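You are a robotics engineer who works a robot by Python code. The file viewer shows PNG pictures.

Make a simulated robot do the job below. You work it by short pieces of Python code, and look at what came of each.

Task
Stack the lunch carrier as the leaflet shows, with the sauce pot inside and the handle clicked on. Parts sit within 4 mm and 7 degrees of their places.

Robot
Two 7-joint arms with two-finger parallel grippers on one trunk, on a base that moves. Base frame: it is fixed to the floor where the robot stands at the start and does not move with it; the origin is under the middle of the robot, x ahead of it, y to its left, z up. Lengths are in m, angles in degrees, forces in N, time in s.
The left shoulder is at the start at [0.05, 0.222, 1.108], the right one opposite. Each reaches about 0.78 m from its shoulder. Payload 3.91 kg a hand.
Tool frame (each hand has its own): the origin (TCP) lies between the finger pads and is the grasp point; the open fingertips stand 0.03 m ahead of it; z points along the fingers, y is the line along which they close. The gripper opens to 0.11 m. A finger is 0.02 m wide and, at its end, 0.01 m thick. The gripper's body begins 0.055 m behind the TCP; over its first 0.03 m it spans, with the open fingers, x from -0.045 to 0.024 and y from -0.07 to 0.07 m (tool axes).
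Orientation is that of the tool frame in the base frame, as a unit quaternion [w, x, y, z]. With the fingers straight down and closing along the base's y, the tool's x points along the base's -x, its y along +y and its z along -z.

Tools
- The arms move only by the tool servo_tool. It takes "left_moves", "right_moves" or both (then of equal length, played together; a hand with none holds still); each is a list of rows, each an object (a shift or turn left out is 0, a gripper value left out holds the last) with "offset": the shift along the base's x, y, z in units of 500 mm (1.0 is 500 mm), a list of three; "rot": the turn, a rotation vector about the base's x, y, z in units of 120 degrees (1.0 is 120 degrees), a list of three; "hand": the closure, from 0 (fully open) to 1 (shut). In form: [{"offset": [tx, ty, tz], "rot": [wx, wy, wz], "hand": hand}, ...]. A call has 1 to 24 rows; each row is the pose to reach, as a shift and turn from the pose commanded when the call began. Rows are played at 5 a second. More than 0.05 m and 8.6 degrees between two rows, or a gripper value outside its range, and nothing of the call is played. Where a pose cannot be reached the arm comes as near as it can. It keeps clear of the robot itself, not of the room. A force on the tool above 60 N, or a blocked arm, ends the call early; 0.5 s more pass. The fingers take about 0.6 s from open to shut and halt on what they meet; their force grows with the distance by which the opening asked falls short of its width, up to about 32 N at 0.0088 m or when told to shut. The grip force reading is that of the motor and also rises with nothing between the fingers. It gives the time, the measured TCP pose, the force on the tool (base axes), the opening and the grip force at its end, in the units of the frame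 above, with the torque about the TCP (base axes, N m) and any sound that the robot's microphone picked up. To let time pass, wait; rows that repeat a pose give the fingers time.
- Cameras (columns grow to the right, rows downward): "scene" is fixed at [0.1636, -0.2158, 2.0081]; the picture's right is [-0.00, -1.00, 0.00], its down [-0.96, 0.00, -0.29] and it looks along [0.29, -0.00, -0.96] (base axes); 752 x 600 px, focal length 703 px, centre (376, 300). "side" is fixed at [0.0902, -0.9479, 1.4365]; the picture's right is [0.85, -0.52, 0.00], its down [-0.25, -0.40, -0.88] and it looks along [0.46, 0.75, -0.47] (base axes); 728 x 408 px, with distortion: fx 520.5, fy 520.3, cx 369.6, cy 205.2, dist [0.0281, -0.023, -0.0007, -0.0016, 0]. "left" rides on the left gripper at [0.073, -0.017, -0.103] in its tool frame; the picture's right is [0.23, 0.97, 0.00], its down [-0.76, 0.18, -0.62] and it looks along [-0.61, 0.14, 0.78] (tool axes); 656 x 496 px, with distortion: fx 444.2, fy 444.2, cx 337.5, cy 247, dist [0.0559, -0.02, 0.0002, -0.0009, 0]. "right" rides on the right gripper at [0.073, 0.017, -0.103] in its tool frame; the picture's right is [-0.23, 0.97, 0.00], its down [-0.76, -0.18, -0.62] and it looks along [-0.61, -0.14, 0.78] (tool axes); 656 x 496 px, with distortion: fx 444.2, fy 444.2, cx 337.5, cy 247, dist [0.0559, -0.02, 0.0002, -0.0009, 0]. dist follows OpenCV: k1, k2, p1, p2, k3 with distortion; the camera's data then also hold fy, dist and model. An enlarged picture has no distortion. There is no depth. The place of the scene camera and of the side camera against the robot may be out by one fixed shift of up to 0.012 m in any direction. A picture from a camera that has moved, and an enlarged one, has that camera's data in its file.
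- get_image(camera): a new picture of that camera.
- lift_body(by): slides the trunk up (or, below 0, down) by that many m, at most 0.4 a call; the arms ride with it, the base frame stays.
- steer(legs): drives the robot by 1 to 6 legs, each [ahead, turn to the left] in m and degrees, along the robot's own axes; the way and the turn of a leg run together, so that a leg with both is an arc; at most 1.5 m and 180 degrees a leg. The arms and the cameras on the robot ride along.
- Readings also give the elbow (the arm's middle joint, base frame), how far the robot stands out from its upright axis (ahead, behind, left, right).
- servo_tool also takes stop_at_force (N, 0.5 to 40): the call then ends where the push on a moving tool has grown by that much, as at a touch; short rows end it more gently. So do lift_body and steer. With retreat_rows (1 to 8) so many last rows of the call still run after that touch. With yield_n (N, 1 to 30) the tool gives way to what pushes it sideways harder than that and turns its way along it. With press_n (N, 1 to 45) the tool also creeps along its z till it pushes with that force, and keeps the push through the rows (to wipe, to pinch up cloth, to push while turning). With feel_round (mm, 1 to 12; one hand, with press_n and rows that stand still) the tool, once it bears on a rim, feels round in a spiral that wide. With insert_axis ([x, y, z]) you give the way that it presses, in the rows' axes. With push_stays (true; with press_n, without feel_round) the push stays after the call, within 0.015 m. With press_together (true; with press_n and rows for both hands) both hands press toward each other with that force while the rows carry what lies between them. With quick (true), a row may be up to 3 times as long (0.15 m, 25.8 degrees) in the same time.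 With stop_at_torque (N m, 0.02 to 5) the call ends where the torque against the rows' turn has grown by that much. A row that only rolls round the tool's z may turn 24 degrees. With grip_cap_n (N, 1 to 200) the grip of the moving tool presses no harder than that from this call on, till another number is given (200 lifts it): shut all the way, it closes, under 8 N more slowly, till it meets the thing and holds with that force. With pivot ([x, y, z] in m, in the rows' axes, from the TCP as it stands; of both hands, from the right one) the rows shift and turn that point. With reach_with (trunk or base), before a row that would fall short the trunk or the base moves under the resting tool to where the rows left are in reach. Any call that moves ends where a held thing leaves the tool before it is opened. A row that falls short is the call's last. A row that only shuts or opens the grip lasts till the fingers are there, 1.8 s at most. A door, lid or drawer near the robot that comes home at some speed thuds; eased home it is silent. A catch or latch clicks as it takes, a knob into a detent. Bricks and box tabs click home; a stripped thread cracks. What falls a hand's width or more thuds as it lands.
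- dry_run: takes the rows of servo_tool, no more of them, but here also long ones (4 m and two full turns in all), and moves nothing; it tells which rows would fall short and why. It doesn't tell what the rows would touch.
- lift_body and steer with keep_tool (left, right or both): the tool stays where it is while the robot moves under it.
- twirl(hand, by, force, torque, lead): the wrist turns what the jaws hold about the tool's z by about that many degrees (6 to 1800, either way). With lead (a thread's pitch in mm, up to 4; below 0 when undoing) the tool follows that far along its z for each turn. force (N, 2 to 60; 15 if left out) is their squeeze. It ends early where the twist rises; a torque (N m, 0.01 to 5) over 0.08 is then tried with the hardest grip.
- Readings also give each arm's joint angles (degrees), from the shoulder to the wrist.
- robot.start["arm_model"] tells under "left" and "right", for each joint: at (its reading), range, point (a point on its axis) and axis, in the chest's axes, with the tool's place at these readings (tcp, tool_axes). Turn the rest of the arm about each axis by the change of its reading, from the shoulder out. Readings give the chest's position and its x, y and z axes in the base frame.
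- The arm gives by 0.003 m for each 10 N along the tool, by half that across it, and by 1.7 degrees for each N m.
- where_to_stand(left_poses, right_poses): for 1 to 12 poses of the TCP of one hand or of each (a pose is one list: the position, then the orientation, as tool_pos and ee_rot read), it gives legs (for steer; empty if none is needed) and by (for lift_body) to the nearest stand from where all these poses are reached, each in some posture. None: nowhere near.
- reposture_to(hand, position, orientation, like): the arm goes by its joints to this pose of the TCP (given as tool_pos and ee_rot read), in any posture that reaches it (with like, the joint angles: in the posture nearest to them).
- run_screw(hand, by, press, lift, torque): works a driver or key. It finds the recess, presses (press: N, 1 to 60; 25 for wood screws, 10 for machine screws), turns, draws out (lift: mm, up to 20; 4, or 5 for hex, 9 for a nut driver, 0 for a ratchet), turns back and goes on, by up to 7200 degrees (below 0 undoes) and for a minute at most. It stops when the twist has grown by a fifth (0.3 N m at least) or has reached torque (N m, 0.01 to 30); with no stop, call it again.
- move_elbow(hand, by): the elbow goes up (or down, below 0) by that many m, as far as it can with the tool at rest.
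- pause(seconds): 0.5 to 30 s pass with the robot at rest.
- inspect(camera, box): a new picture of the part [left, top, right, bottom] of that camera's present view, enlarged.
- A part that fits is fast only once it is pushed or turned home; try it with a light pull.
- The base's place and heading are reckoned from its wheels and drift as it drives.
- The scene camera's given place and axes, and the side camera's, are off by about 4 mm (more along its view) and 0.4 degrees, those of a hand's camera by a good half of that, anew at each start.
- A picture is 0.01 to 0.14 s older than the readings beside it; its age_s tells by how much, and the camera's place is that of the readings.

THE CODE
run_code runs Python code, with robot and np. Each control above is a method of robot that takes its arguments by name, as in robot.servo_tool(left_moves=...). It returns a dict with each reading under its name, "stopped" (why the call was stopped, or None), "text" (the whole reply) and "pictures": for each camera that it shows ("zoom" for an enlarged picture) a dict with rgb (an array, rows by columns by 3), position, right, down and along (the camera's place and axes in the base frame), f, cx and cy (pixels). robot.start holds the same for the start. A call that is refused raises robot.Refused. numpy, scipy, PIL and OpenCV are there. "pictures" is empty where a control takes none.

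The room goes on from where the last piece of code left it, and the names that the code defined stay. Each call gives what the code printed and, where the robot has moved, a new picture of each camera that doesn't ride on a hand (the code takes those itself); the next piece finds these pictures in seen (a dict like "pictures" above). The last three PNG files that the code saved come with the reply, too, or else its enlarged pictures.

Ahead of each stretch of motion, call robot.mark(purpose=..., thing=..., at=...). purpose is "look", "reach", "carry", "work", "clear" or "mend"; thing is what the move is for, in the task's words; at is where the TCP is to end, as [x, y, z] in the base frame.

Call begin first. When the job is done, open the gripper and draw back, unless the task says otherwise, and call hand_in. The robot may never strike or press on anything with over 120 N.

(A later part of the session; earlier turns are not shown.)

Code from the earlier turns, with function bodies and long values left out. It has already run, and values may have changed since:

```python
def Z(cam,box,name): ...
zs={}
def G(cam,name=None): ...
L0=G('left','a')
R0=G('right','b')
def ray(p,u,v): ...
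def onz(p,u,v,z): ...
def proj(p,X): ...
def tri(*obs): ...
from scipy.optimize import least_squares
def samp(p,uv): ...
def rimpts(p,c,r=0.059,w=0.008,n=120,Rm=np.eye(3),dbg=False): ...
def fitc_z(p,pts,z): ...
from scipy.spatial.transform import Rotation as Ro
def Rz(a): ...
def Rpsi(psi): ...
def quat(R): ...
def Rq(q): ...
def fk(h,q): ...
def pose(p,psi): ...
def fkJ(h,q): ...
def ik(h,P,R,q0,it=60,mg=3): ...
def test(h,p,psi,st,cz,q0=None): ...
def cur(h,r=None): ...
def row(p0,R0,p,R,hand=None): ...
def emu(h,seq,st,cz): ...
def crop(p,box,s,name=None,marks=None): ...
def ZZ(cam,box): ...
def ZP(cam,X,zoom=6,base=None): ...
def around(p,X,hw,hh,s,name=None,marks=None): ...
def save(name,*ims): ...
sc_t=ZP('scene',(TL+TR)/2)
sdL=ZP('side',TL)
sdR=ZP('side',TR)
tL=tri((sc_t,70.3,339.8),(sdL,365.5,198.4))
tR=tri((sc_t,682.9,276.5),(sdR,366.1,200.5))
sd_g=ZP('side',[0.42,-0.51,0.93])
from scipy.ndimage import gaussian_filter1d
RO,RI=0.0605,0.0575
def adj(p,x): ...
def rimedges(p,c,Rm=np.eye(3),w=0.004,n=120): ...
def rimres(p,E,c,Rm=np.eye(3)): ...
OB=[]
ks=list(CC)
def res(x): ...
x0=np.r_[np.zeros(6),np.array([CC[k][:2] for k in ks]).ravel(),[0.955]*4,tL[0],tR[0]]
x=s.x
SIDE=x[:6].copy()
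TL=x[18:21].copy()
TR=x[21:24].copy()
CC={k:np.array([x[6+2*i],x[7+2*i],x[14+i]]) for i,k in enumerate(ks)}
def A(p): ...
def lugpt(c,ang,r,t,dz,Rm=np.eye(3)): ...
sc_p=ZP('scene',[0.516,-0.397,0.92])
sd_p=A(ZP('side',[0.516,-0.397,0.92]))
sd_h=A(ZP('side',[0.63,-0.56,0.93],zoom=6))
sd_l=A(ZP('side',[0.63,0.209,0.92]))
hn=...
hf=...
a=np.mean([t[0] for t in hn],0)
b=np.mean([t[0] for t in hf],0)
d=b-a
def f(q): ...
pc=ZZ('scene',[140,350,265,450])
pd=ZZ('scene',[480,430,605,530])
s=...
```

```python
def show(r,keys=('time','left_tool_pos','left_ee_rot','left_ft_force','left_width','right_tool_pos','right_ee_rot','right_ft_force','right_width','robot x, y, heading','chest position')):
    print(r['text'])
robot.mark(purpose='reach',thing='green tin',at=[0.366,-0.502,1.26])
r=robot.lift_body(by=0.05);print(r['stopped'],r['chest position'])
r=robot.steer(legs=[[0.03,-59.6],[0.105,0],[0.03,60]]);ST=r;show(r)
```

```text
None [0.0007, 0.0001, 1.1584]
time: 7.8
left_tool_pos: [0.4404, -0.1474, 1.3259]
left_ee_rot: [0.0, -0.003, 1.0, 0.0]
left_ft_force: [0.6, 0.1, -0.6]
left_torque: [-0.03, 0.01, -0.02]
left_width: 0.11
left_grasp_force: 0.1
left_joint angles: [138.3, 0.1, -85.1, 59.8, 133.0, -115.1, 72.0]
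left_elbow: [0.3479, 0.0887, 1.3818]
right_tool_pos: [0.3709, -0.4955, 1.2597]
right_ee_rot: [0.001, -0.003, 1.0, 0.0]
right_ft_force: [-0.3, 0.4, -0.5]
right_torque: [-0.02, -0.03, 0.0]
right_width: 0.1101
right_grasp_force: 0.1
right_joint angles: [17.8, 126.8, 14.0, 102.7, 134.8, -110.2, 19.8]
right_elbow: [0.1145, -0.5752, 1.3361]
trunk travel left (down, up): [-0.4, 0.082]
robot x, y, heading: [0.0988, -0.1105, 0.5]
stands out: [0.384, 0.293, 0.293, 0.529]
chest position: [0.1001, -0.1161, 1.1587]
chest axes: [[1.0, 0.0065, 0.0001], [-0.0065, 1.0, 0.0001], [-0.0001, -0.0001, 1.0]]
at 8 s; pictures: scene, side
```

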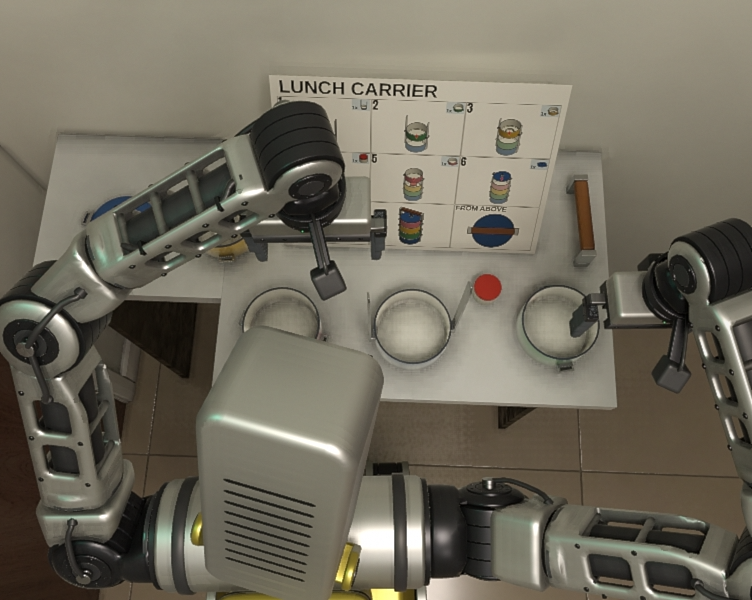

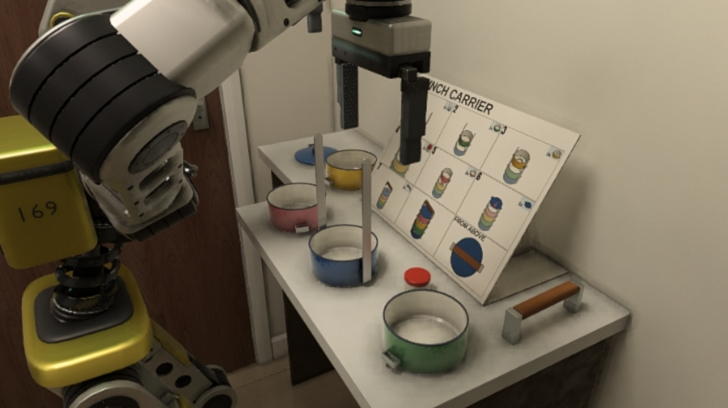

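```python
OFF=np.array([0.003,0.009,0.0])  # robot = W + OFF (first guess)
P,R=cur('right')
tip=lambda P,R,s,w=0.055:[P+R@np.array([a,s*b,0.03]) for a in(-0.01,0.01) for b in (w,w+0.01)]
pts=np.array(tip(P,R,1)+tip(P,R,-1))-OFF
sdf=A(ZP('side',P-OFF+[0,0,-0.0],zoom=3));scf=ZP('scene',P-OFF+[0,0.03,0])
save('a',crop(sdf,[160,0,560,408],2.2,marks=proj(sdf,pts)))
save('b',crop(scf,[0,100,752,600],1.5,marks=proj(scf,pts)))
R1=G('right');L1=G('left')
save('c',crop(L1,[0,0,656,496],1,marks=proj(L1,np.array(list(CC.values()))+OFF)),crop(R1,[0,0,656,496],1,marks=proj(R1,np.array(list(CC.values()))+OFF)))
```

```text
at 8 s; pictures: a.png, b.png, c.png
```

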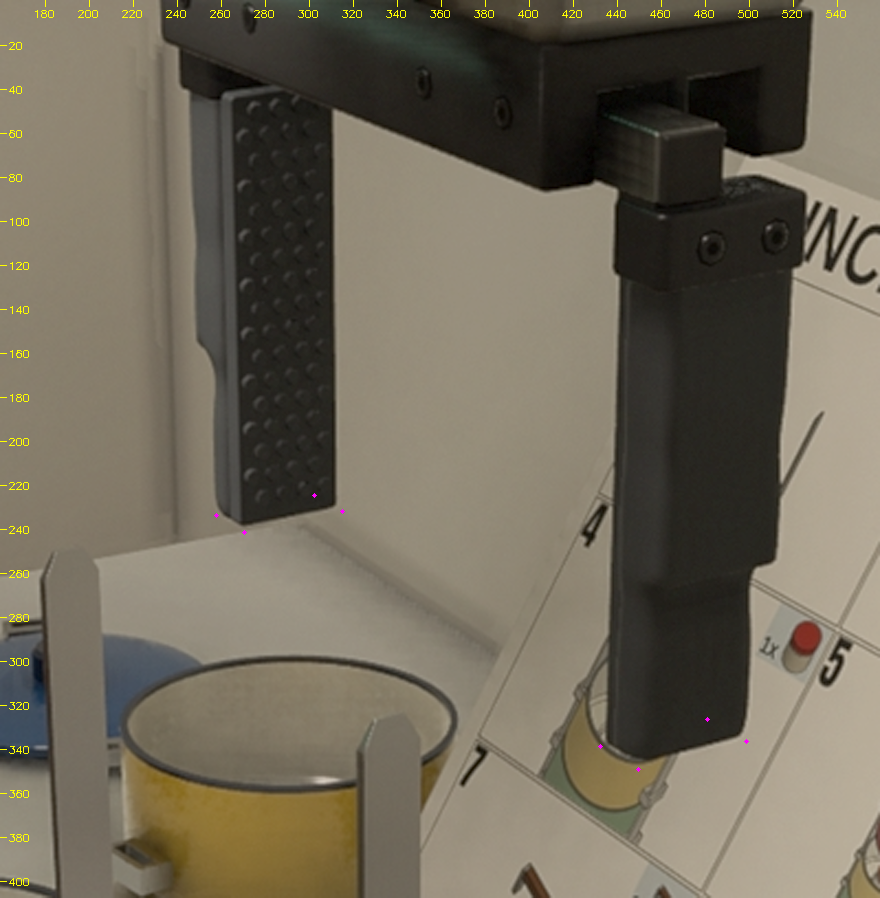

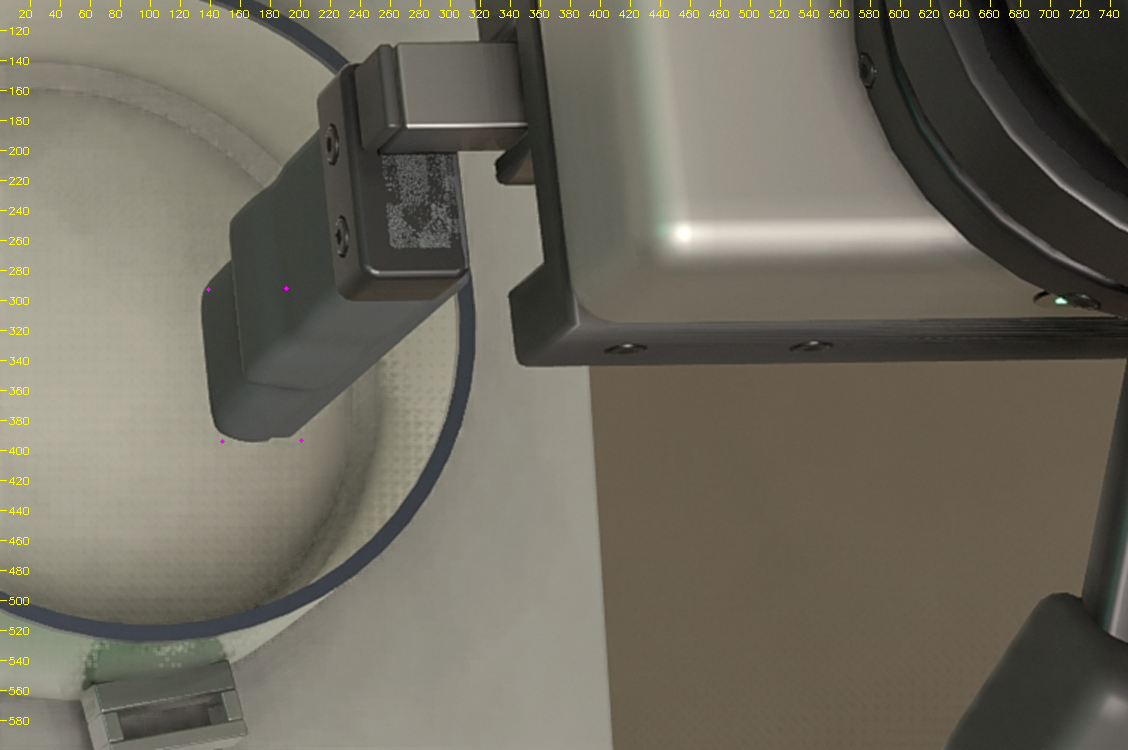

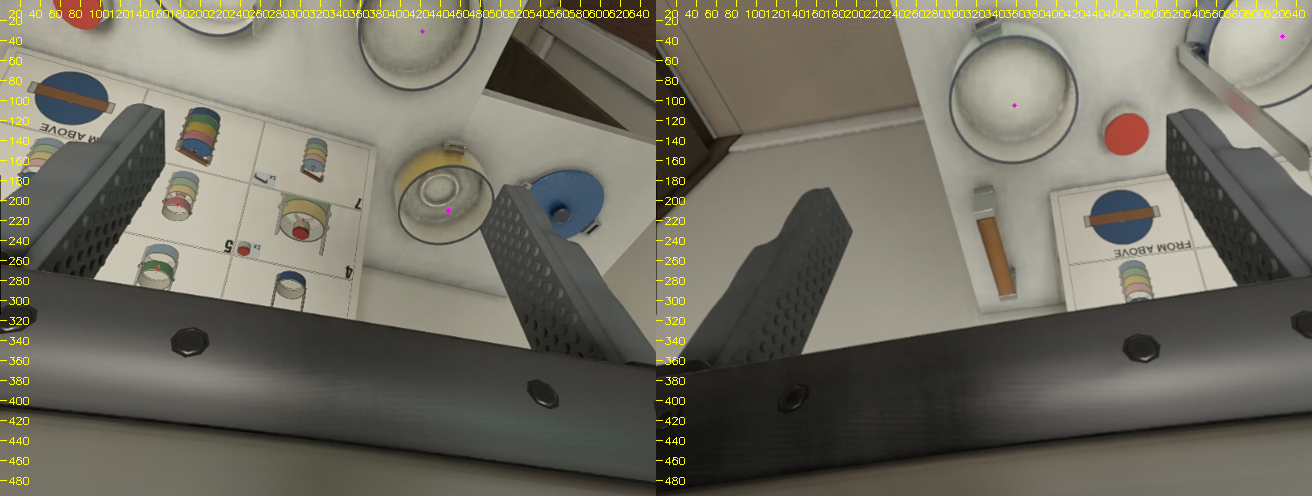

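```python
from scipy.spatial.transform import Slerp
OFF=np.array([0.003,0.0085,-0.001])
def mkpath(p0,R0,h0,wps,step=0.042,rstep=7.5,rnd=0.04,n=None,ease=True):
    # wps: (p,R,hand or None). Dense polyline, corners rounded, resampled with eased ends.
    Ps=[np.array(p0)]+[np.array(w[0],float) for w in wps];Rs=[R0]+[w[1] for w in wps];Hs=[h0]
    for w in wps: Hs.append(Hs[-1] if w[2] is None else w[2])
    rv=[np.zeros(3)]+[np.degrees(Ro.from_matrix(r@R0.T).as_rotvec()) for r in Rs[1:]]
    K=np.c_[np.array(Ps),np.array(rv),Hs]
    def L(a,b): return max(np.linalg.norm(a[:3]-b[:3])/step,np.linalg.norm(a[3:6]-b[3:6])/rstep,1e-6)
    D=[K[0]]
    for i in range(1,len(K)-1):
        a=min(0.5,rnd/max(np.linalg.norm(K[i,:3]-K[i-1,:3]),1e-6));b=min(0.5,rnd/max(np.linalg.norm(K[i+1,:3]-K[i,:3]),1e-6))
        u=K[i]+a*(K[i-1]-K[i]);v=K[i]+b*(K[i+1]-K[i])
        for t in np.linspace(0,1,12): D.append((1-t)**2*u+2*t*(1-t)*K[i]+t*t*v)
    D.append(K[-1]);D=np.array(D)
    s=np.r_[0,np.cumsum([L(D[i],D[i+1]) for i in range(len(D)-1)])]
    N=n or max(2,int(np.ceil(s[-1]+(1.5 if ease else 0))))
    w=np.ones(N)
    if ease and N>=4: w[0]=0.55;w[-1]=0.3;w[-2]=0.7
    ss_=np.cumsum(w)/w.sum()*s[-1]
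    Q=np.stack([np.interp(ss_,s,D[:,j]) for j in range(7)],1)
    return [(q[:3],Ro.from_rotvec(np.radians(q[3:6])).as_matrix()@R0,float(np.clip(q[6],0,1))) for q in Q]
HAND={'left':0.0,'right':0.0}
def rows_of(h,path):
    p0,R0=cur(h);return [row(p0,R0,p,R,g) for p,R,g in path]
def plan(h,wps,**k):
    p0,R0=cur(h);return mkpath(p0,R0,HAND[h],wps,**k)
def brief(r,hs):
    print('t',r['time'],'stopped:',r['stopped'])
    for h in hs:
        P,R=cur(h,r);print(h,P,'psi %.2f'%np.degrees(np.arctan2(-R[0,1],R[1,1])),'z-axis',R[:,2],'F',r[h+'_ft_force'],'T',r[h+'_torque'],'w',r[h+'_width'],'g',r[h+'_grasp_force'])
    for l in r['text'].split('\n'):
        if not any(l.startswith(k) for k in('time','left_','right_','trunk','robot x','stands','chest axes')): print('  |',l)
def play(paths,**kw):
    global ST
    n=max(len(p) for p in paths.values())
    a={h+'_moves':rows_of(h,p+[p[-1]]*(n-len(p))) for h,p in paths.items()}
    r=robot.servo_tool(**a,**kw);ST=r
    for h,p in paths.items(): HAND[h]=p[-1][2]
    brief(r,paths);return r
def dry(paths):
    n=max(len(p) for p in paths.values())
    t=robot.dry_run(**{h+'_moves':rows_of(h,p+[p[-1]]*(n-len(p))) for h,p in paths.items()})['text'];print(n,'rows:',t);return 'every row is in reach' in t
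def u(a): return np.array([np.cos(np.radians(a)),np.sin(np.radians(a)),0])
LUG={'green':9.8,'yellow':5.65,'pink':72.9}
Gg=CC['green']+0.059*u(279.8)+OFF+[0,0,-0.005]
Gy=CC['yellow']+0.059*u(95.65)+OFF+[0,0,-0.005]
pr=plan('right',[(Gg+[0,0,0.11],Rpsi(9.8),0.6),(Gg+[0,0,0.055],Rpsi(9.8),0.64)],n=12)
pl=plan('left',[(Gy+[0,0,0.13],Rpsi(5.65),0.6),(Gy+[0,0,0.065],Rpsi(5.65),0.64)])
pr=plan('right',[(Gg+[0,0,0.11],Rpsi(9.8),0.6),(Gg+[0,0,0.055],Rpsi(9.8),0.64)],n=len(pl))
if dry({'left':pl,'right':pr}):
    robot.mark(purpose='reach',thing='green tin',at=list(Gg))
    r=play({'left':pl,'right':pr})
```

```text
13 rows: every row is in reach
t 11.1 stopped: None
left [0.637  0.102  1.0137] psi 5.50 z-axis [ 0.0001 -0.002  -1.    ] F [-0.5, -0.5, 0.5] T [-0.01, 0.0, 0.0] w 0.039 g 0.0
right [ 0.4621 -0.5524  0.9999] psi 9.76 z-axis [-0.0002  0.002  -1.    ] F [0.8, 0.7, 0.3] T [-0.02, 0.0, 0.0] w 0.0391 g 0.1
  | left joints allow a turn about the tool's z of: [210.0, -130.0]
  | right joints allow a turn about the tool's z of: [190.0, -180.0]
  | chest position: [0.1002, -0.1159, 1.159]
at 11 s; pictures: scene, side
```

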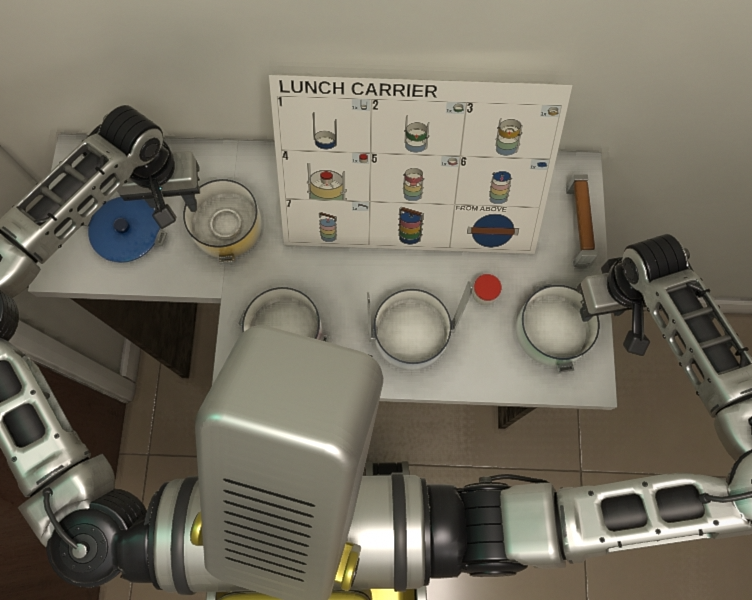

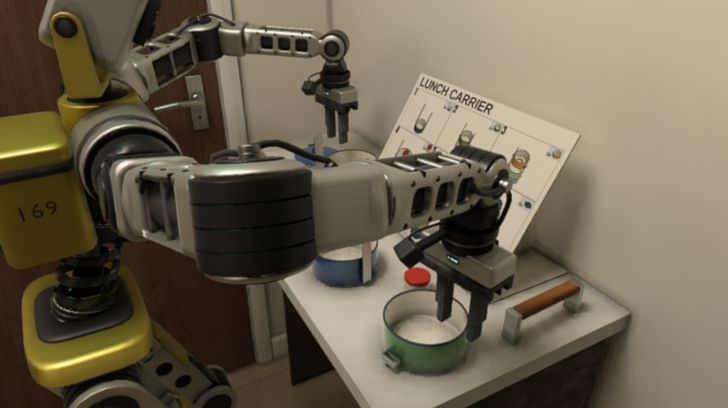

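```python
r=robot.get_image(camera='right');print(r['text']);print(Gg)
R2=r['pictures']['right'];L2=G('left')
P,R=cur('right');w=0.0196
pts=np.array(tip(P,R,1,w)+tip(P,R,-1,w))-OFF
sdf=A(ZP('side',P-OFF+[0,0.02,-0.03],zoom=5));scf=ZP('scene',P-OFF+[0,0.03,-0.03])
save('a',crop(sdf,[160,0,600,408],2.2,marks=proj(sdf,pts)))
circ=lambda c,r,Rm=np.eye(3),n=72:np.array([np.array(c)+Rm@(r*u(a)) for a in np.linspace(0,360,n,endpoint=False)])
save('b',crop(scf,[300,100,752,500],2,marks=proj(scf,pts)))
save('c',crop(L2,[0,0,656,496],1,marks=proj(L2,circ(CC['yellow']+OFF,0.059))),crop(R2,[0,0,656,496],1,marks=proj(R2,circ(CC['green']+OFF,0.059))))
```

```text
taken
[ 0.4646 -0.5537  0.9483]
at 11 s; pictures: a.png, b.png, c.png
```

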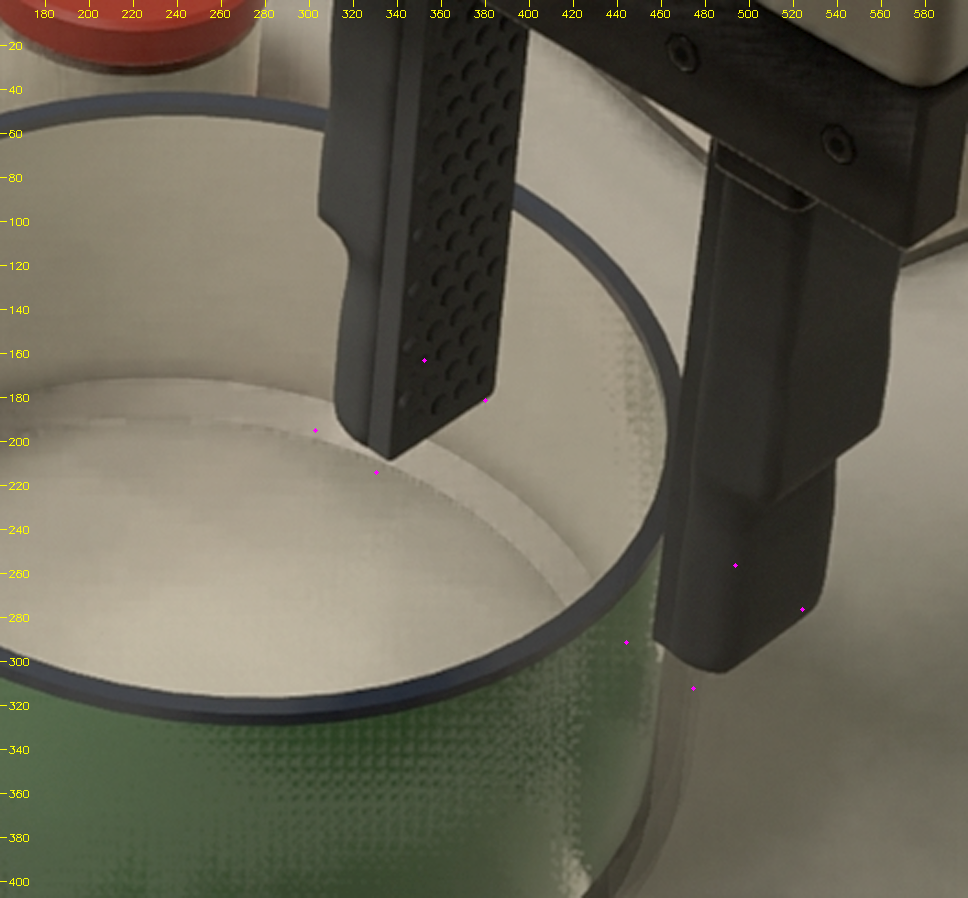

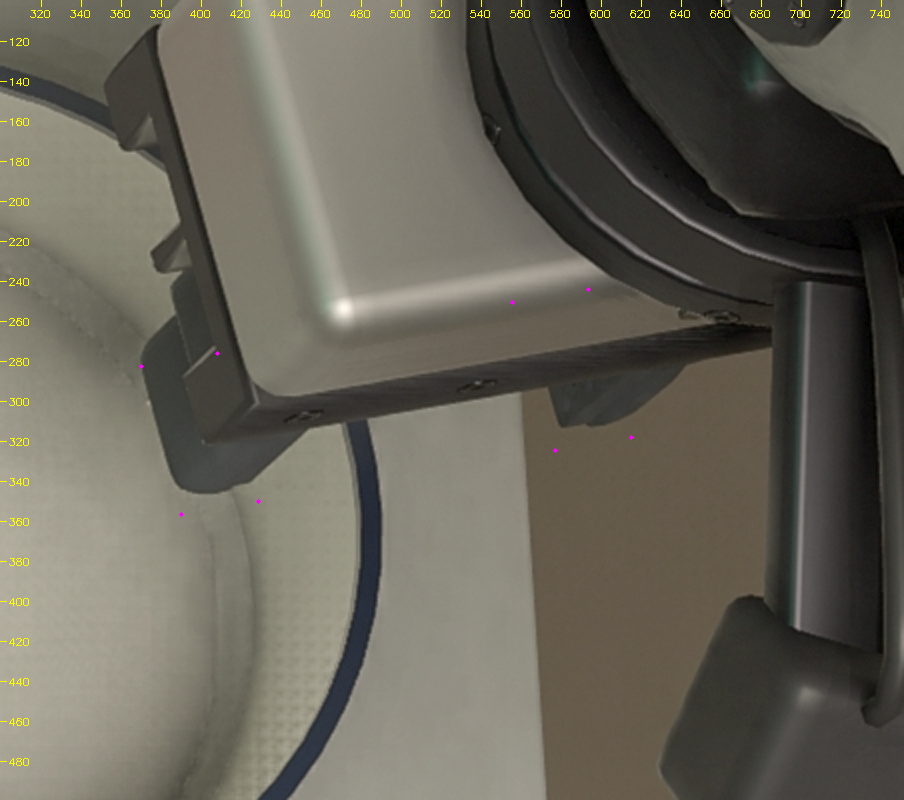

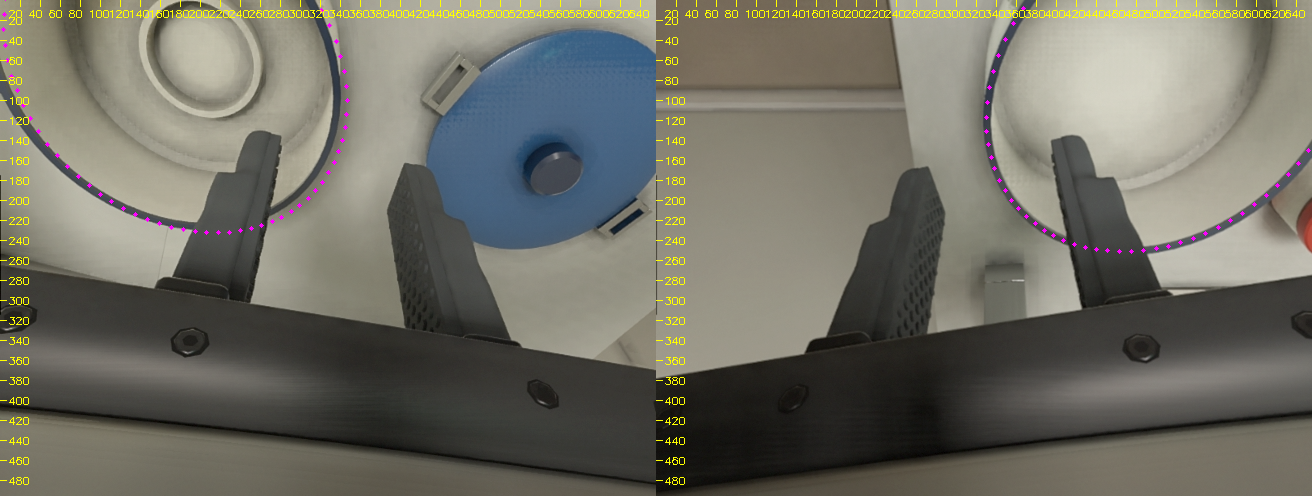

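```python
def camR(p): 
    M=np.array([p['right'],p['down'],p['along']]).T;U,_,V=np.linalg.svd(M);return U@V
MNT={}
for h in('left','right'):
    p=robot.start['pictures'][h];P,R=cur(h,robot.start)
    MNT[h]=(R.T@(p['position']-P),R.T@camR(p));print(h,MNT[h][0])
def toolfrom(h,p):
    R=camR(p)@MNT[h][1].T;return p['position']-R@MNT[h][0],R
for h,ps in(('right',(R0,R1,R2)),('left',(L0,L1,L2))):
    for p in ps: print(h,toolfrom(h,p)[0],toolfrom(h,p)[1][:,2])
print(ST['text'])
for h in('left','right'):
    P,R,_,_=fkJ(h,ST[h+'_joint angles']);Cx=np.array(ST['chest axes']).T
    print(h,Cx@P+ST['chest position'])
for h,k in(('right','green'),('left','yellow')):
    p=ZZ(h,[0,0,656,496]);c=CC[k]+OFF
    for w in(0.005,0.002):
        E=rimedges(p,c,w=w);s=least_squares(lambda q:rimres(p,E,q)/0.0003,c,loss='soft_l1',x_scale=1e-3);c=s.x
    print(h,len(E),c-CC[k],np.median(abs(s.fun))*0.3)
```

```text
left [ 0.0723 -0.0169 -0.1017]
right [ 0.072   0.0182 -0.1037]
right [ 0.2659 -0.3823  1.2097] [-0.  0. -1.]
right [ 0.3704 -0.496   1.2603] [ 0.0006 -0.0017 -1.    ]
right [ 0.4623 -0.5538  1.0002] [ 0.0006  0.0019 -1.    ]
left [ 0.3392 -0.0363  1.2765] [-0.    -0.002 -1.   ]
left [ 0.4389 -0.148   1.3257] [ 0.0018 -0.0007 -1.    ]
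left [0.6359 0.1015 1.0137] [ 0.0007 -0.0047 -1.    ]
time: 11.1
left_tool_pos: [0.637, 0.102, 1.0137]
left_ee_rot: [0.0, -0.048, 0.999, -0.001]
left_ft_force: [-0.5, -0.5, 0.5]
left_torque: [-0.01, 0.0, 0.0]
left_width: 0.039
left_grasp_force: 0.0
left_joint angles: [103.8, 34.9, -104.3, 74.8, 102.7, -86.9, 43.3]
left_elbow: [0.3987, 0.2639, 1.2158]
right_tool_pos: [0.4621, -0.5524, 0.9999]
right_ee_rot: [0.0, -0.085, 0.996, 0.001]
right_ft_force: [0.8, 0.7, 0.3]
right_torque: [-0.02, 0.0, 0.0]
right_width: 0.0391
right_grasp_force: 0.1
right_joint angles: [-8.3, 108.9, 0.6, 107.3, 105.9, -77.0, 7.6]
right_elbow: [0.1894, -0.6163, 1.2494]
left joints allow a turn about the tool's z of: [210.0, -130.0]
right joints allow a turn about the tool's z of: [190.0, -180.0]
trunk travel left (down, up): [-0.4, 0.082]
robot x, y, heading: [0.0988, -0.1104, 0.5]
stands out: [0.585, 0.293, 0.446, 0.57]
chest position: [0.1002, -0.1159, 1.159]
chest axes: [[1.0, 0.0069, 0.0], [-0.0069, 1.0, 0.0], [0.0, 0.0, 1.0]]
left [0.636  0.1014 1.0142]
right [ 0.4624 -0.553   1.0026]
right 53 [0.0024 0.009  0.0009] 0.03420356071396668
left 56 [0.0011 0.004  0.0001] 0.04162820363943575
at 11 s; pictures: 085_zoom.png, 086_zoom.png
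```

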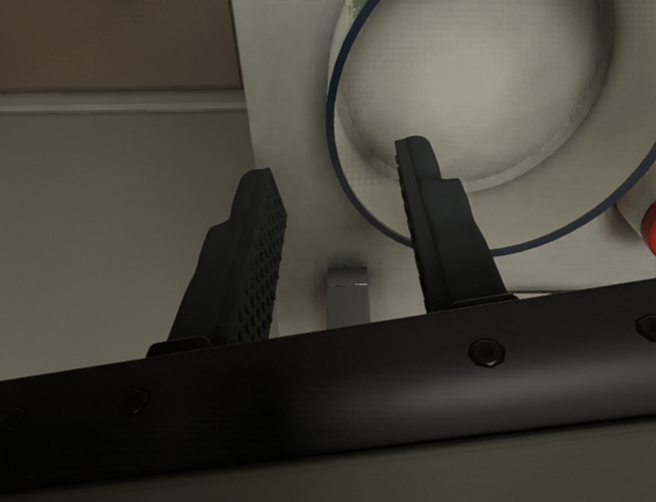

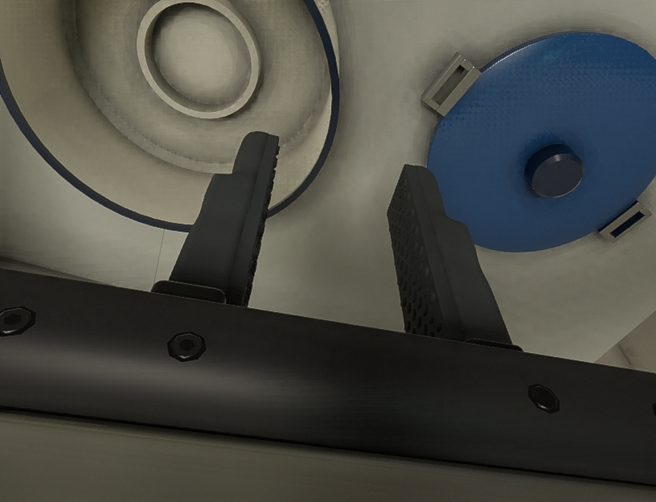

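```python
def rel(h,steps,**kw):
    # steps: (shift m, rotvec deg, hand)
    global ST
    rows=[{'offset':[float(x)/0.5 for x in d],'rot':[float(x)/120 for x in w],'hand':float(g)} for d,w,g in steps]
    r=robot.servo_tool(**{h+'_moves':rows},**kw);ST=r;HAND[h]=steps[-1][2];brief(r,[h]);return r
O3=np.zeros(3)
d=np.array([0.0005,-0.0007,-0.052])
r=rel('right',[(d*0.35,O3,0.64),(d*0.75,O3,0.66),(d*0.95,O3,0.72),(d,O3,0.8),(d,O3,1.0)])
R3=G('right','a')
p=A(ZP('side',CC['green']+[0,0,-0.02],zoom=3.2));save('b',crop(p,[0,0,728,408],1.4,marks=proj(p,circ(CC['green'],RO))))
```

```text
t 12.8 stopped: None
right [ 0.4668 -0.5543  0.952 ] psi 9.64 z-axis [-0.002  -0.0002 -1.    ] F [-0.1, -0.1, -0.9] T [-0.02, -0.05, -0.06] w 0.004 g 31.4
  | right joints allow a turn about the tool's z of: [190.0, -180.0]
  | chest position: [0.1003, -0.1159, 1.159]
at 13 s; pictures: scene, side, a.png, b.png
```

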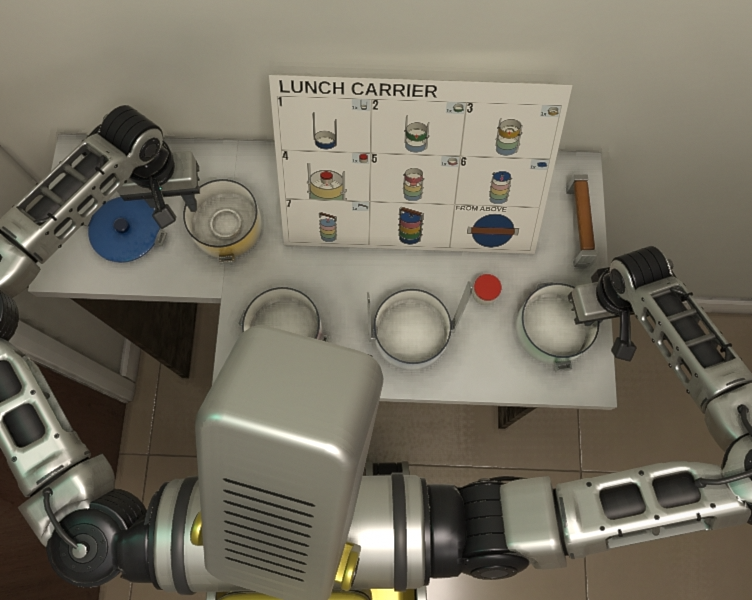

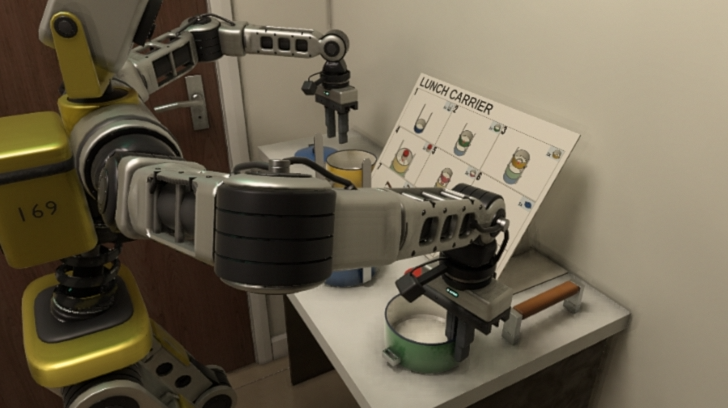

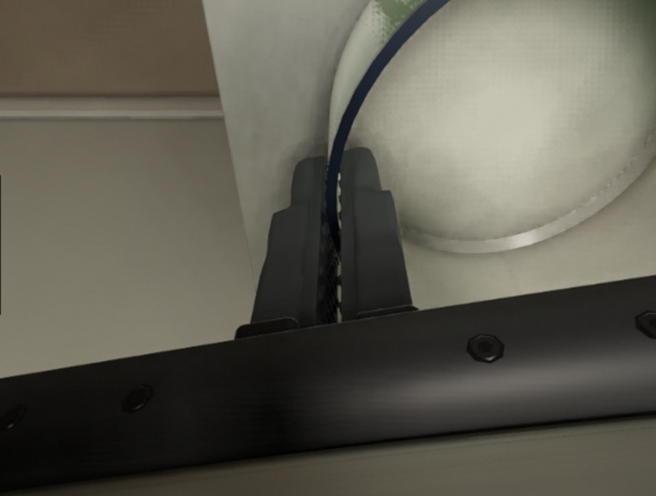

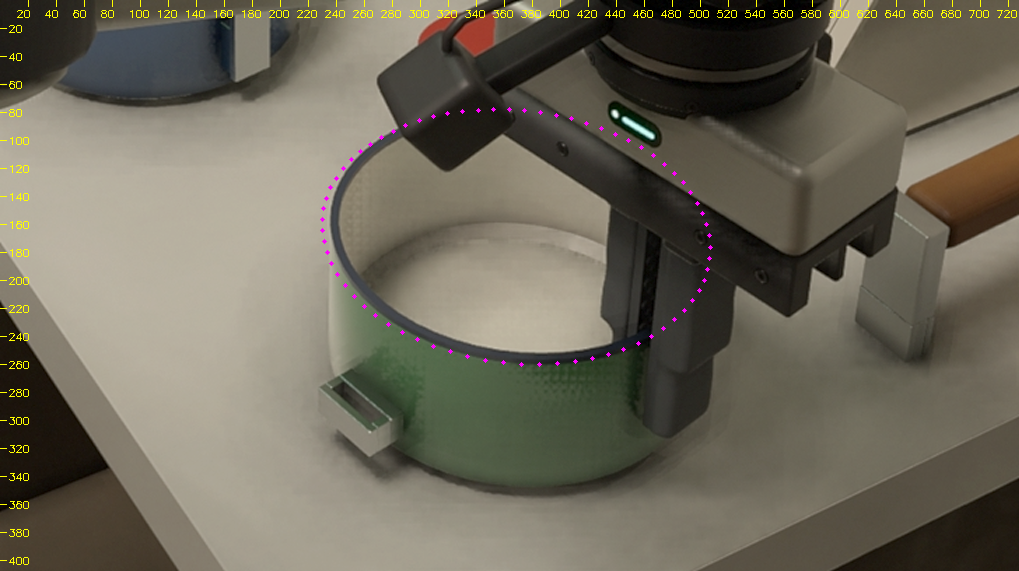

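```python
CMD={'right':(Gg+[0,0,0.055]+d,Rpsi(9.8)),'left':(Gy+[0,0,0.065],Rpsi(5.65))}
def rows_of(h,path):
    p0,R0=CMD[h];return [row(p0,R0,p,R,g) for p,R,g in path]
def plan(h,wps,off=O3,**k):
    # off: point in the tool frame that the waypoints refer to
    p0,R0=CMD[h];pa=mkpath(p0+R0@off,R0,HAND[h],wps,**k)
    return [(p-R@off,R,g) for p,R,g in pa]
def play(paths,**kw):
    global ST
    n=max(len(p) for p in paths.values())
    r=robot.servo_tool(**{h+'_moves':rows_of(h,p+[p[-1]]*(n-len(p))) for h,p in paths.items()},**kw);ST=r
    for h,p in paths.items():
        HAND[h]=p[-1][2];CMD[h]=cur(h,r) if r['stopped'] else (np.array(p[-1][0]),p[-1][1])
        print(h,'cmd',p[-1][0],'err mm',1e3*(cur(h,r)[0]-p[-1][0]))
    brief(r,paths);return r
def steps(h,path):
    P=[CMD[h]]+[(p,R) for p,R,g in path]
    return max(np.linalg.norm(a[0]-b[0]) for a,b in zip(P,P[1:])),max(np.degrees(Ro.from_matrix(a[1]@b[1].T).magnitude()) for a,b in zip(P,P[1:]))
CAR=(TL+TR)/2;dd=TL-TR;PSI=np.degrees(np.arctan2(dd[1],dd[0]));print(CAR,PSI)
offg=np.array([0,0.059,-0.002])
c0=CMD['right'][0]+CMD['right'][1]@offg
hov=CAR+OFF+[0,0,0.055+0.006]
pa=plan('right',[(c0+[0,0,0.07],Rpsi(9.8),1),([c0[0],c0[1]+0.01,1.215],Rpsi(48),1),([hov[0],hov[1]-0.03,1.215],Rpsi(PSI-4),1),(hov,Rpsi(PSI),1)],off=offg,step=0.036,rnd=0.05)
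pa=pa+[pa[-1]]
print(steps('right',pa));print(np.array([p+R@offg for p,R,g in pa]))
if dry({'right':pa}):
    robot.mark(purpose='carry',thing='green tin',at=list(pa[-1][0]))
    r=play({'right':pa})
```

```text
[ 0.4459 -0.2742  1.1341] 95.8984608764389
(np.float64(0.04076438167971207), np.float64(7.194432194068909))
[[ 0.4551 -0.4962  0.9723]
 [ 0.4551 -0.4961  1.0068]
 [ 0.4551 -0.4951  1.0414]
 [ 0.4551 -0.4935  1.0759]
 [ 0.4551 -0.4917  1.1103]
 [ 0.4551 -0.4899  1.1448]
 [ 0.4551 -0.487   1.1786]
 [ 0.4547 -0.4747  1.202 ]
 [ 0.454  -0.4528  1.2134]
 [ 0.453  -0.4229  1.215 ]
 [ 0.452  -0.3916  1.215 ]
 [ 0.451  -0.3604  1.215 ]
 [ 0.45   -0.329   1.2147]
 [ 0.4491 -0.2957  1.2106]
 [ 0.4489 -0.2742  1.2   ]
 [ 0.4489 -0.2657  1.1941]
 [ 0.4489 -0.2657  1.1941]]
17 rows: every row is in reach
right cmd [ 0.5076 -0.2597  1.1921] err mm [-1.2919  1.3731 -0.8335]
t 16.7 stopped: None
right [ 0.5063 -0.2583  1.1913] psi 95.84 z-axis [ 0.0013  0.0015 -1.    ] F [-0.2, 0.3, -2.2] T [0.03, -0.12, 0.01] w 0.0039 g 32.0
  | right joints allow a turn about the tool's z of: [210.0, -140.0]
  | chest position: [0.1003, -0.1159, 1.1592]
at 17 s; pictures: scene, side
```

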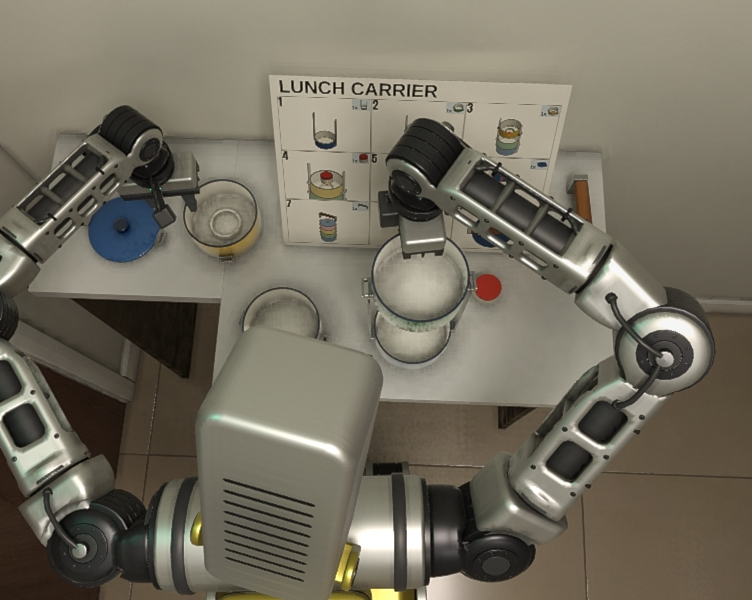

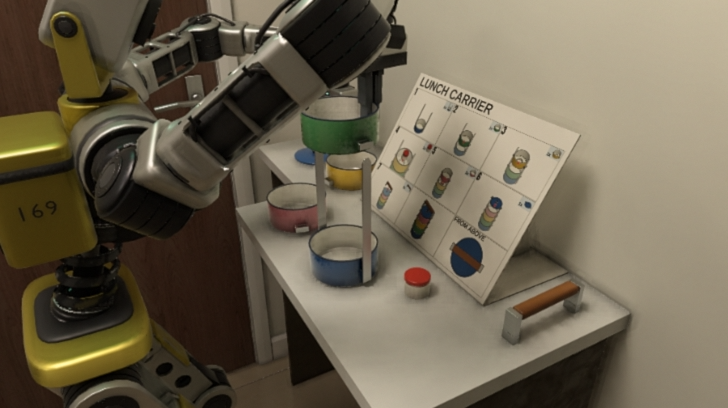

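```python
def fittin(c,tilt=(0,0),ws=(0.006,0.003,0.0015),views=None):
    if views is None:
        views=[ZP('scene',np.array(c)+[0,0,-0.03],zoom=5.6),A(ZP('side',np.array(c)+[0,0,-0.03],zoom=4))]
    q=np.r_[c,tilt]
    for w in ws:
        Rm=Ro.from_rotvec([q[3],q[4],0]).as_matrix()
        Es=[rimedges(p,q[:3],Rm,w=w,n=180) for p in views]
        f=lambda q:np.r_[np.concatenate([rimres(p,E,q[:3],Ro.from_rotvec([q[3],q[4],0]).as_matrix())/0.0001 for p,E in zip(views,Es) if len(E)]),q[3:]/0.05]
        s=least_squares(f,q,loss='cauchy',x_scale=[1e-3]*3+[.01]*2);q=s.x
    print('rim',q[:3],'tilt deg',np.degrees(q[3:]),[len(E) for E in Es],'res mm %.3f'%(np.median(abs(s.fun))*0.1))
    return q[:3],Ro.from_rotvec([q[3],q[4],0]).as_matrix(),views,Es
def lugmarks(c,ang,Rm,dz=-0.035):
    return np.array([lugpt(c,a,r,t,dz,Rm) for a in(ang,ang+180) for r,t in((0.0724,0.012),(0.0724,-0.012),(0.0698,0.0093),(0.0698,-0.0093),(0.0648,0.0093),(0.0648,-0.0093))])
def lugviews(c,ang,Rm,sc,dz=-0.035,lo=-0.045):
    M=np.r_[lugmarks(c,ang,Rm,dz),[TL,TR]]
    a=lugpt(c,ang,0.0673,0,dz-0.008,Rm);b=lugpt(c,ang+180,0.0673,0,dz-0.008,Rm)
    save('a',around(sc,a,55,80,5,marks=proj(sc,M)),around(sc,b,55,80,5,marks=proj(sc,M)))
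    sd=A(ZP('side',b));save('b',around(sd,b,100,90,4.5,marks=proj(sd,np.r_[M,lugmarks(c,ang,Rm,lo)[6:8]])))
    return sd
c,Rm,V,Es=fittin(hov-OFF)
save('c',crop(V[0],[0,0,752,600],0.8,marks=Es[0][:,:2])[:408],crop(V[1],[100,0,628,408],1,marks=Es[1][:,:2]))
sd=lugviews(c,PSI,Rm,V[0])
```

```text
rim [ 0.4464 -0.2716  1.1947] tilt deg [-0.2429 -0.0344] [110, 79] res mm 0.075
at 17 s; pictures: c.png, a.png, b.png
```

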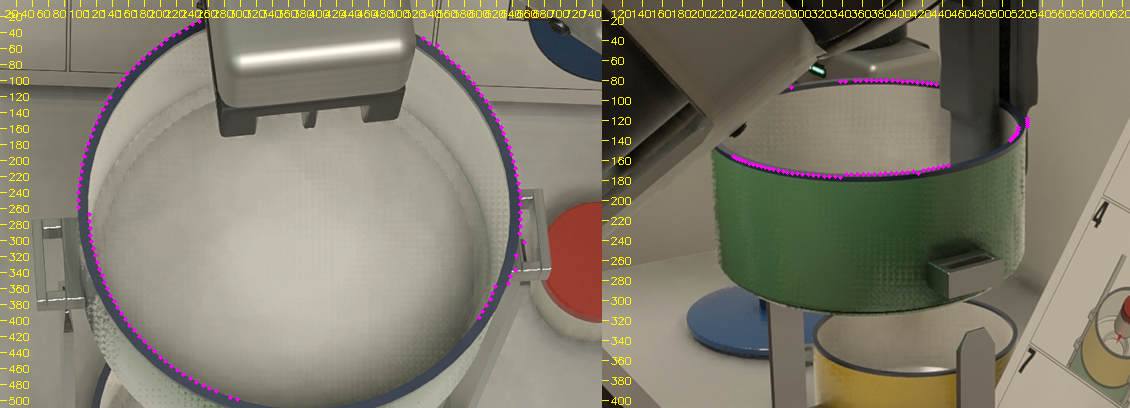

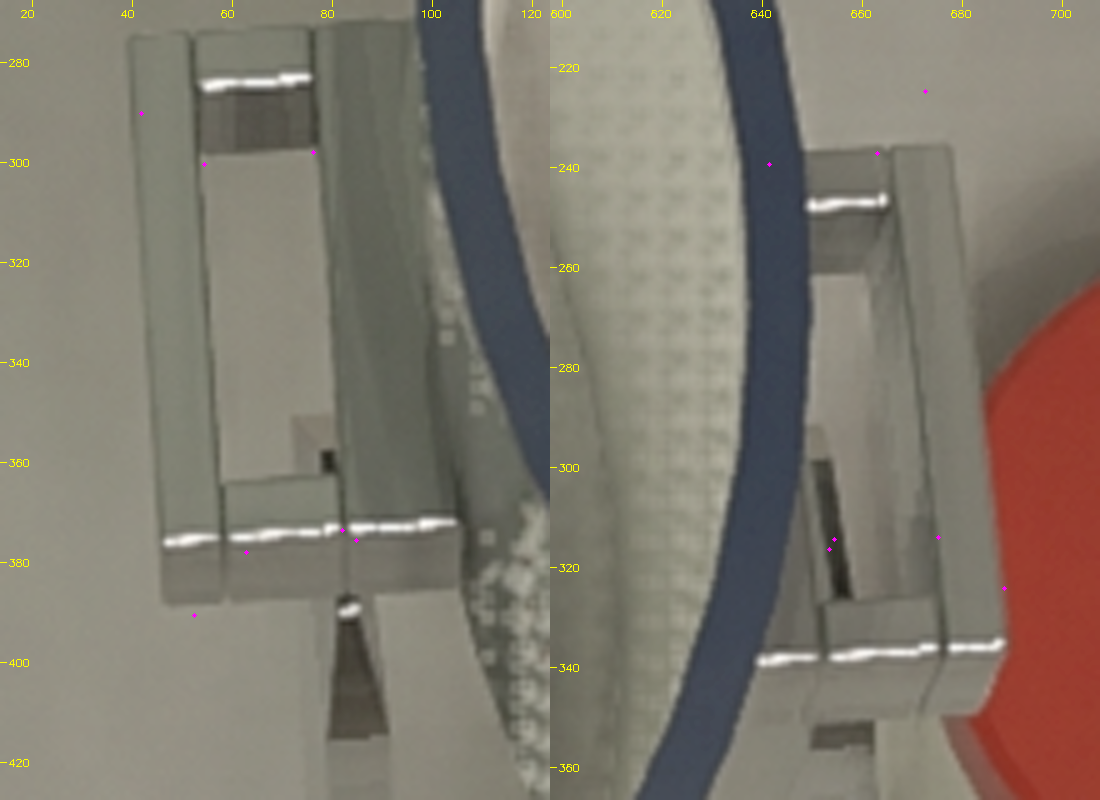

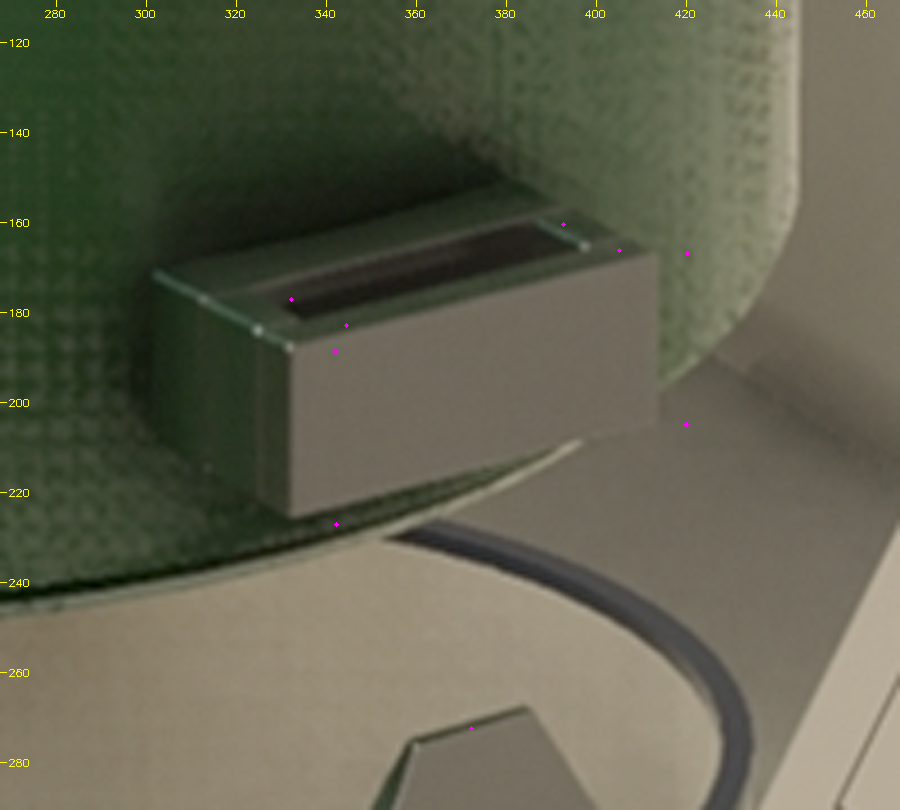

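```python
def fitlugs(c,Rm,obs,dz=-0.035,r=0.0724,hw=0.0121):
    # obs: (picture, lug 0=left/1=right, sign of tangential, (u,v))
    def f(q):
        return np.r_[np.concatenate([proj(p,lugpt(q[:3],q[3]+180*l,q[4],s*hw,dz,Rm))[0]-uv for p,l,s,uv in obs]),(q[4]-r)/0.0003,(q[:3]-c)/0.002]
    s=least_squares(f,np.r_[c,PSI,r],x_scale=[1e-3]*3+[1,1e-3]);print('lugs',s.x,'res',np.round(s.fun,1));return s.x[:3],s.x[3]
cl,yaw=fitlugs(c,Rm,[(V[0],0,-1,(39.3,274.3)),(V[0],0,1,(45.8,376.5)),(V[0],1,1,(677.5,235.5)),(V[0],1,-1,(688.5,335.5)),(sd,1,-1,(332,187.5)),(sd,1,1,(414,167))])
print('to go',(CAR-cl)*1e3,PSI-yaw)
for h in MNT: MNT[h]=(np.array([0.073,0.017 if h=='right' else -0.017,-0.103]),MNT[h][1])
def tcp(h): return toolfrom(h,G(h))
P,R=tcp('right');print(P,(P-CMD['right'][0])*1e3,np.degrees(Ro.from_matrix(R@CMD['right'][1].T).as_rotvec()))
print('tcp-centre',R.T@(cl+OFF-P))
```

```text
lugs [ 0.4467 -0.2713  1.1954 93.4652  0.0728] res [ 0.4  0.4  0.2 -0.5 -0.2 -1.1  0.2 -0.3 -0.6  0.4 -0.9  0.2  1.4  0.2
  0.1  0.3]
to go [ -0.7919  -2.9193 -61.2386] 2.433279251370166
[ 0.5077 -0.2567  1.1913] [ 0.0912  3.0131 -0.7942] [ 0.0002 -0.2308 -0.1235]
tcp-centre [ 0.0003  0.0583 -0.0033]
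at 17 s; pictures: none, as the robot has not moved
```

```python
def nudge(h,d,yaw,off,n=3,hand=None,hold=1,**kw):
    p0,R0=CMD[h];c0=p0+R0@off;pa=[]
    for t in np.linspace(0,1,n+1)[1:]:
        R=Rz(yaw*t)@R0;pa.append((c0+np.array(d)*t-R@off,R,HAND[h] if hand is None else hand))
    return play({h:pa+[pa[-1]]*hold},**kw)
robot.mark(purpose='carry',thing='green tin',at=[0.507,-0.26,0.99])
r=nudge('right',[-0.0007,-0.0028,-0.0125],2.43,offg)
c,Rm,V,Es=fittin(c+[-0.0007,-0.0028,-0.0125])
sd=lugviews(c,PSI,Rm,V[0]);print((CAR-c)*1e3)
P,R=tcp('right');print(P,(P-CMD['right'][0])*1e3,np.degrees(Ro.from_matrix(R@CMD['right'][1].T).as_rotvec()))
```

```text
right cmd [ 0.5066 -0.26    1.1796] err mm [-1.4821  0.8903  0.1665]
t 17.7 stopped: None
right [ 0.5051 -0.2591  1.1798] psi 98.19 z-axis [ 0.0026  0.003  -1.    ] F [-0.5, -0.5, -1.5] T [0.01, -0.09, -0.01] w 0.0039 g 32.3
  | right joints allow a turn about the tool's z of: [210.0, -140.0]
  | chest position: [0.1003, -0.116, 1.1592]
rim [ 0.4462 -0.2752  1.1815] tilt deg [ 0.255  -0.5236] [112, 78] res mm 0.069
[ -0.2796   0.9717 -47.3629]
[ 0.5077 -0.2589  1.1794] [ 1.1339  1.132  -0.2228] [ 0.1414 -0.2298 -0.0432]
at 18 s; pictures: scene, side, a.png, b.png
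```

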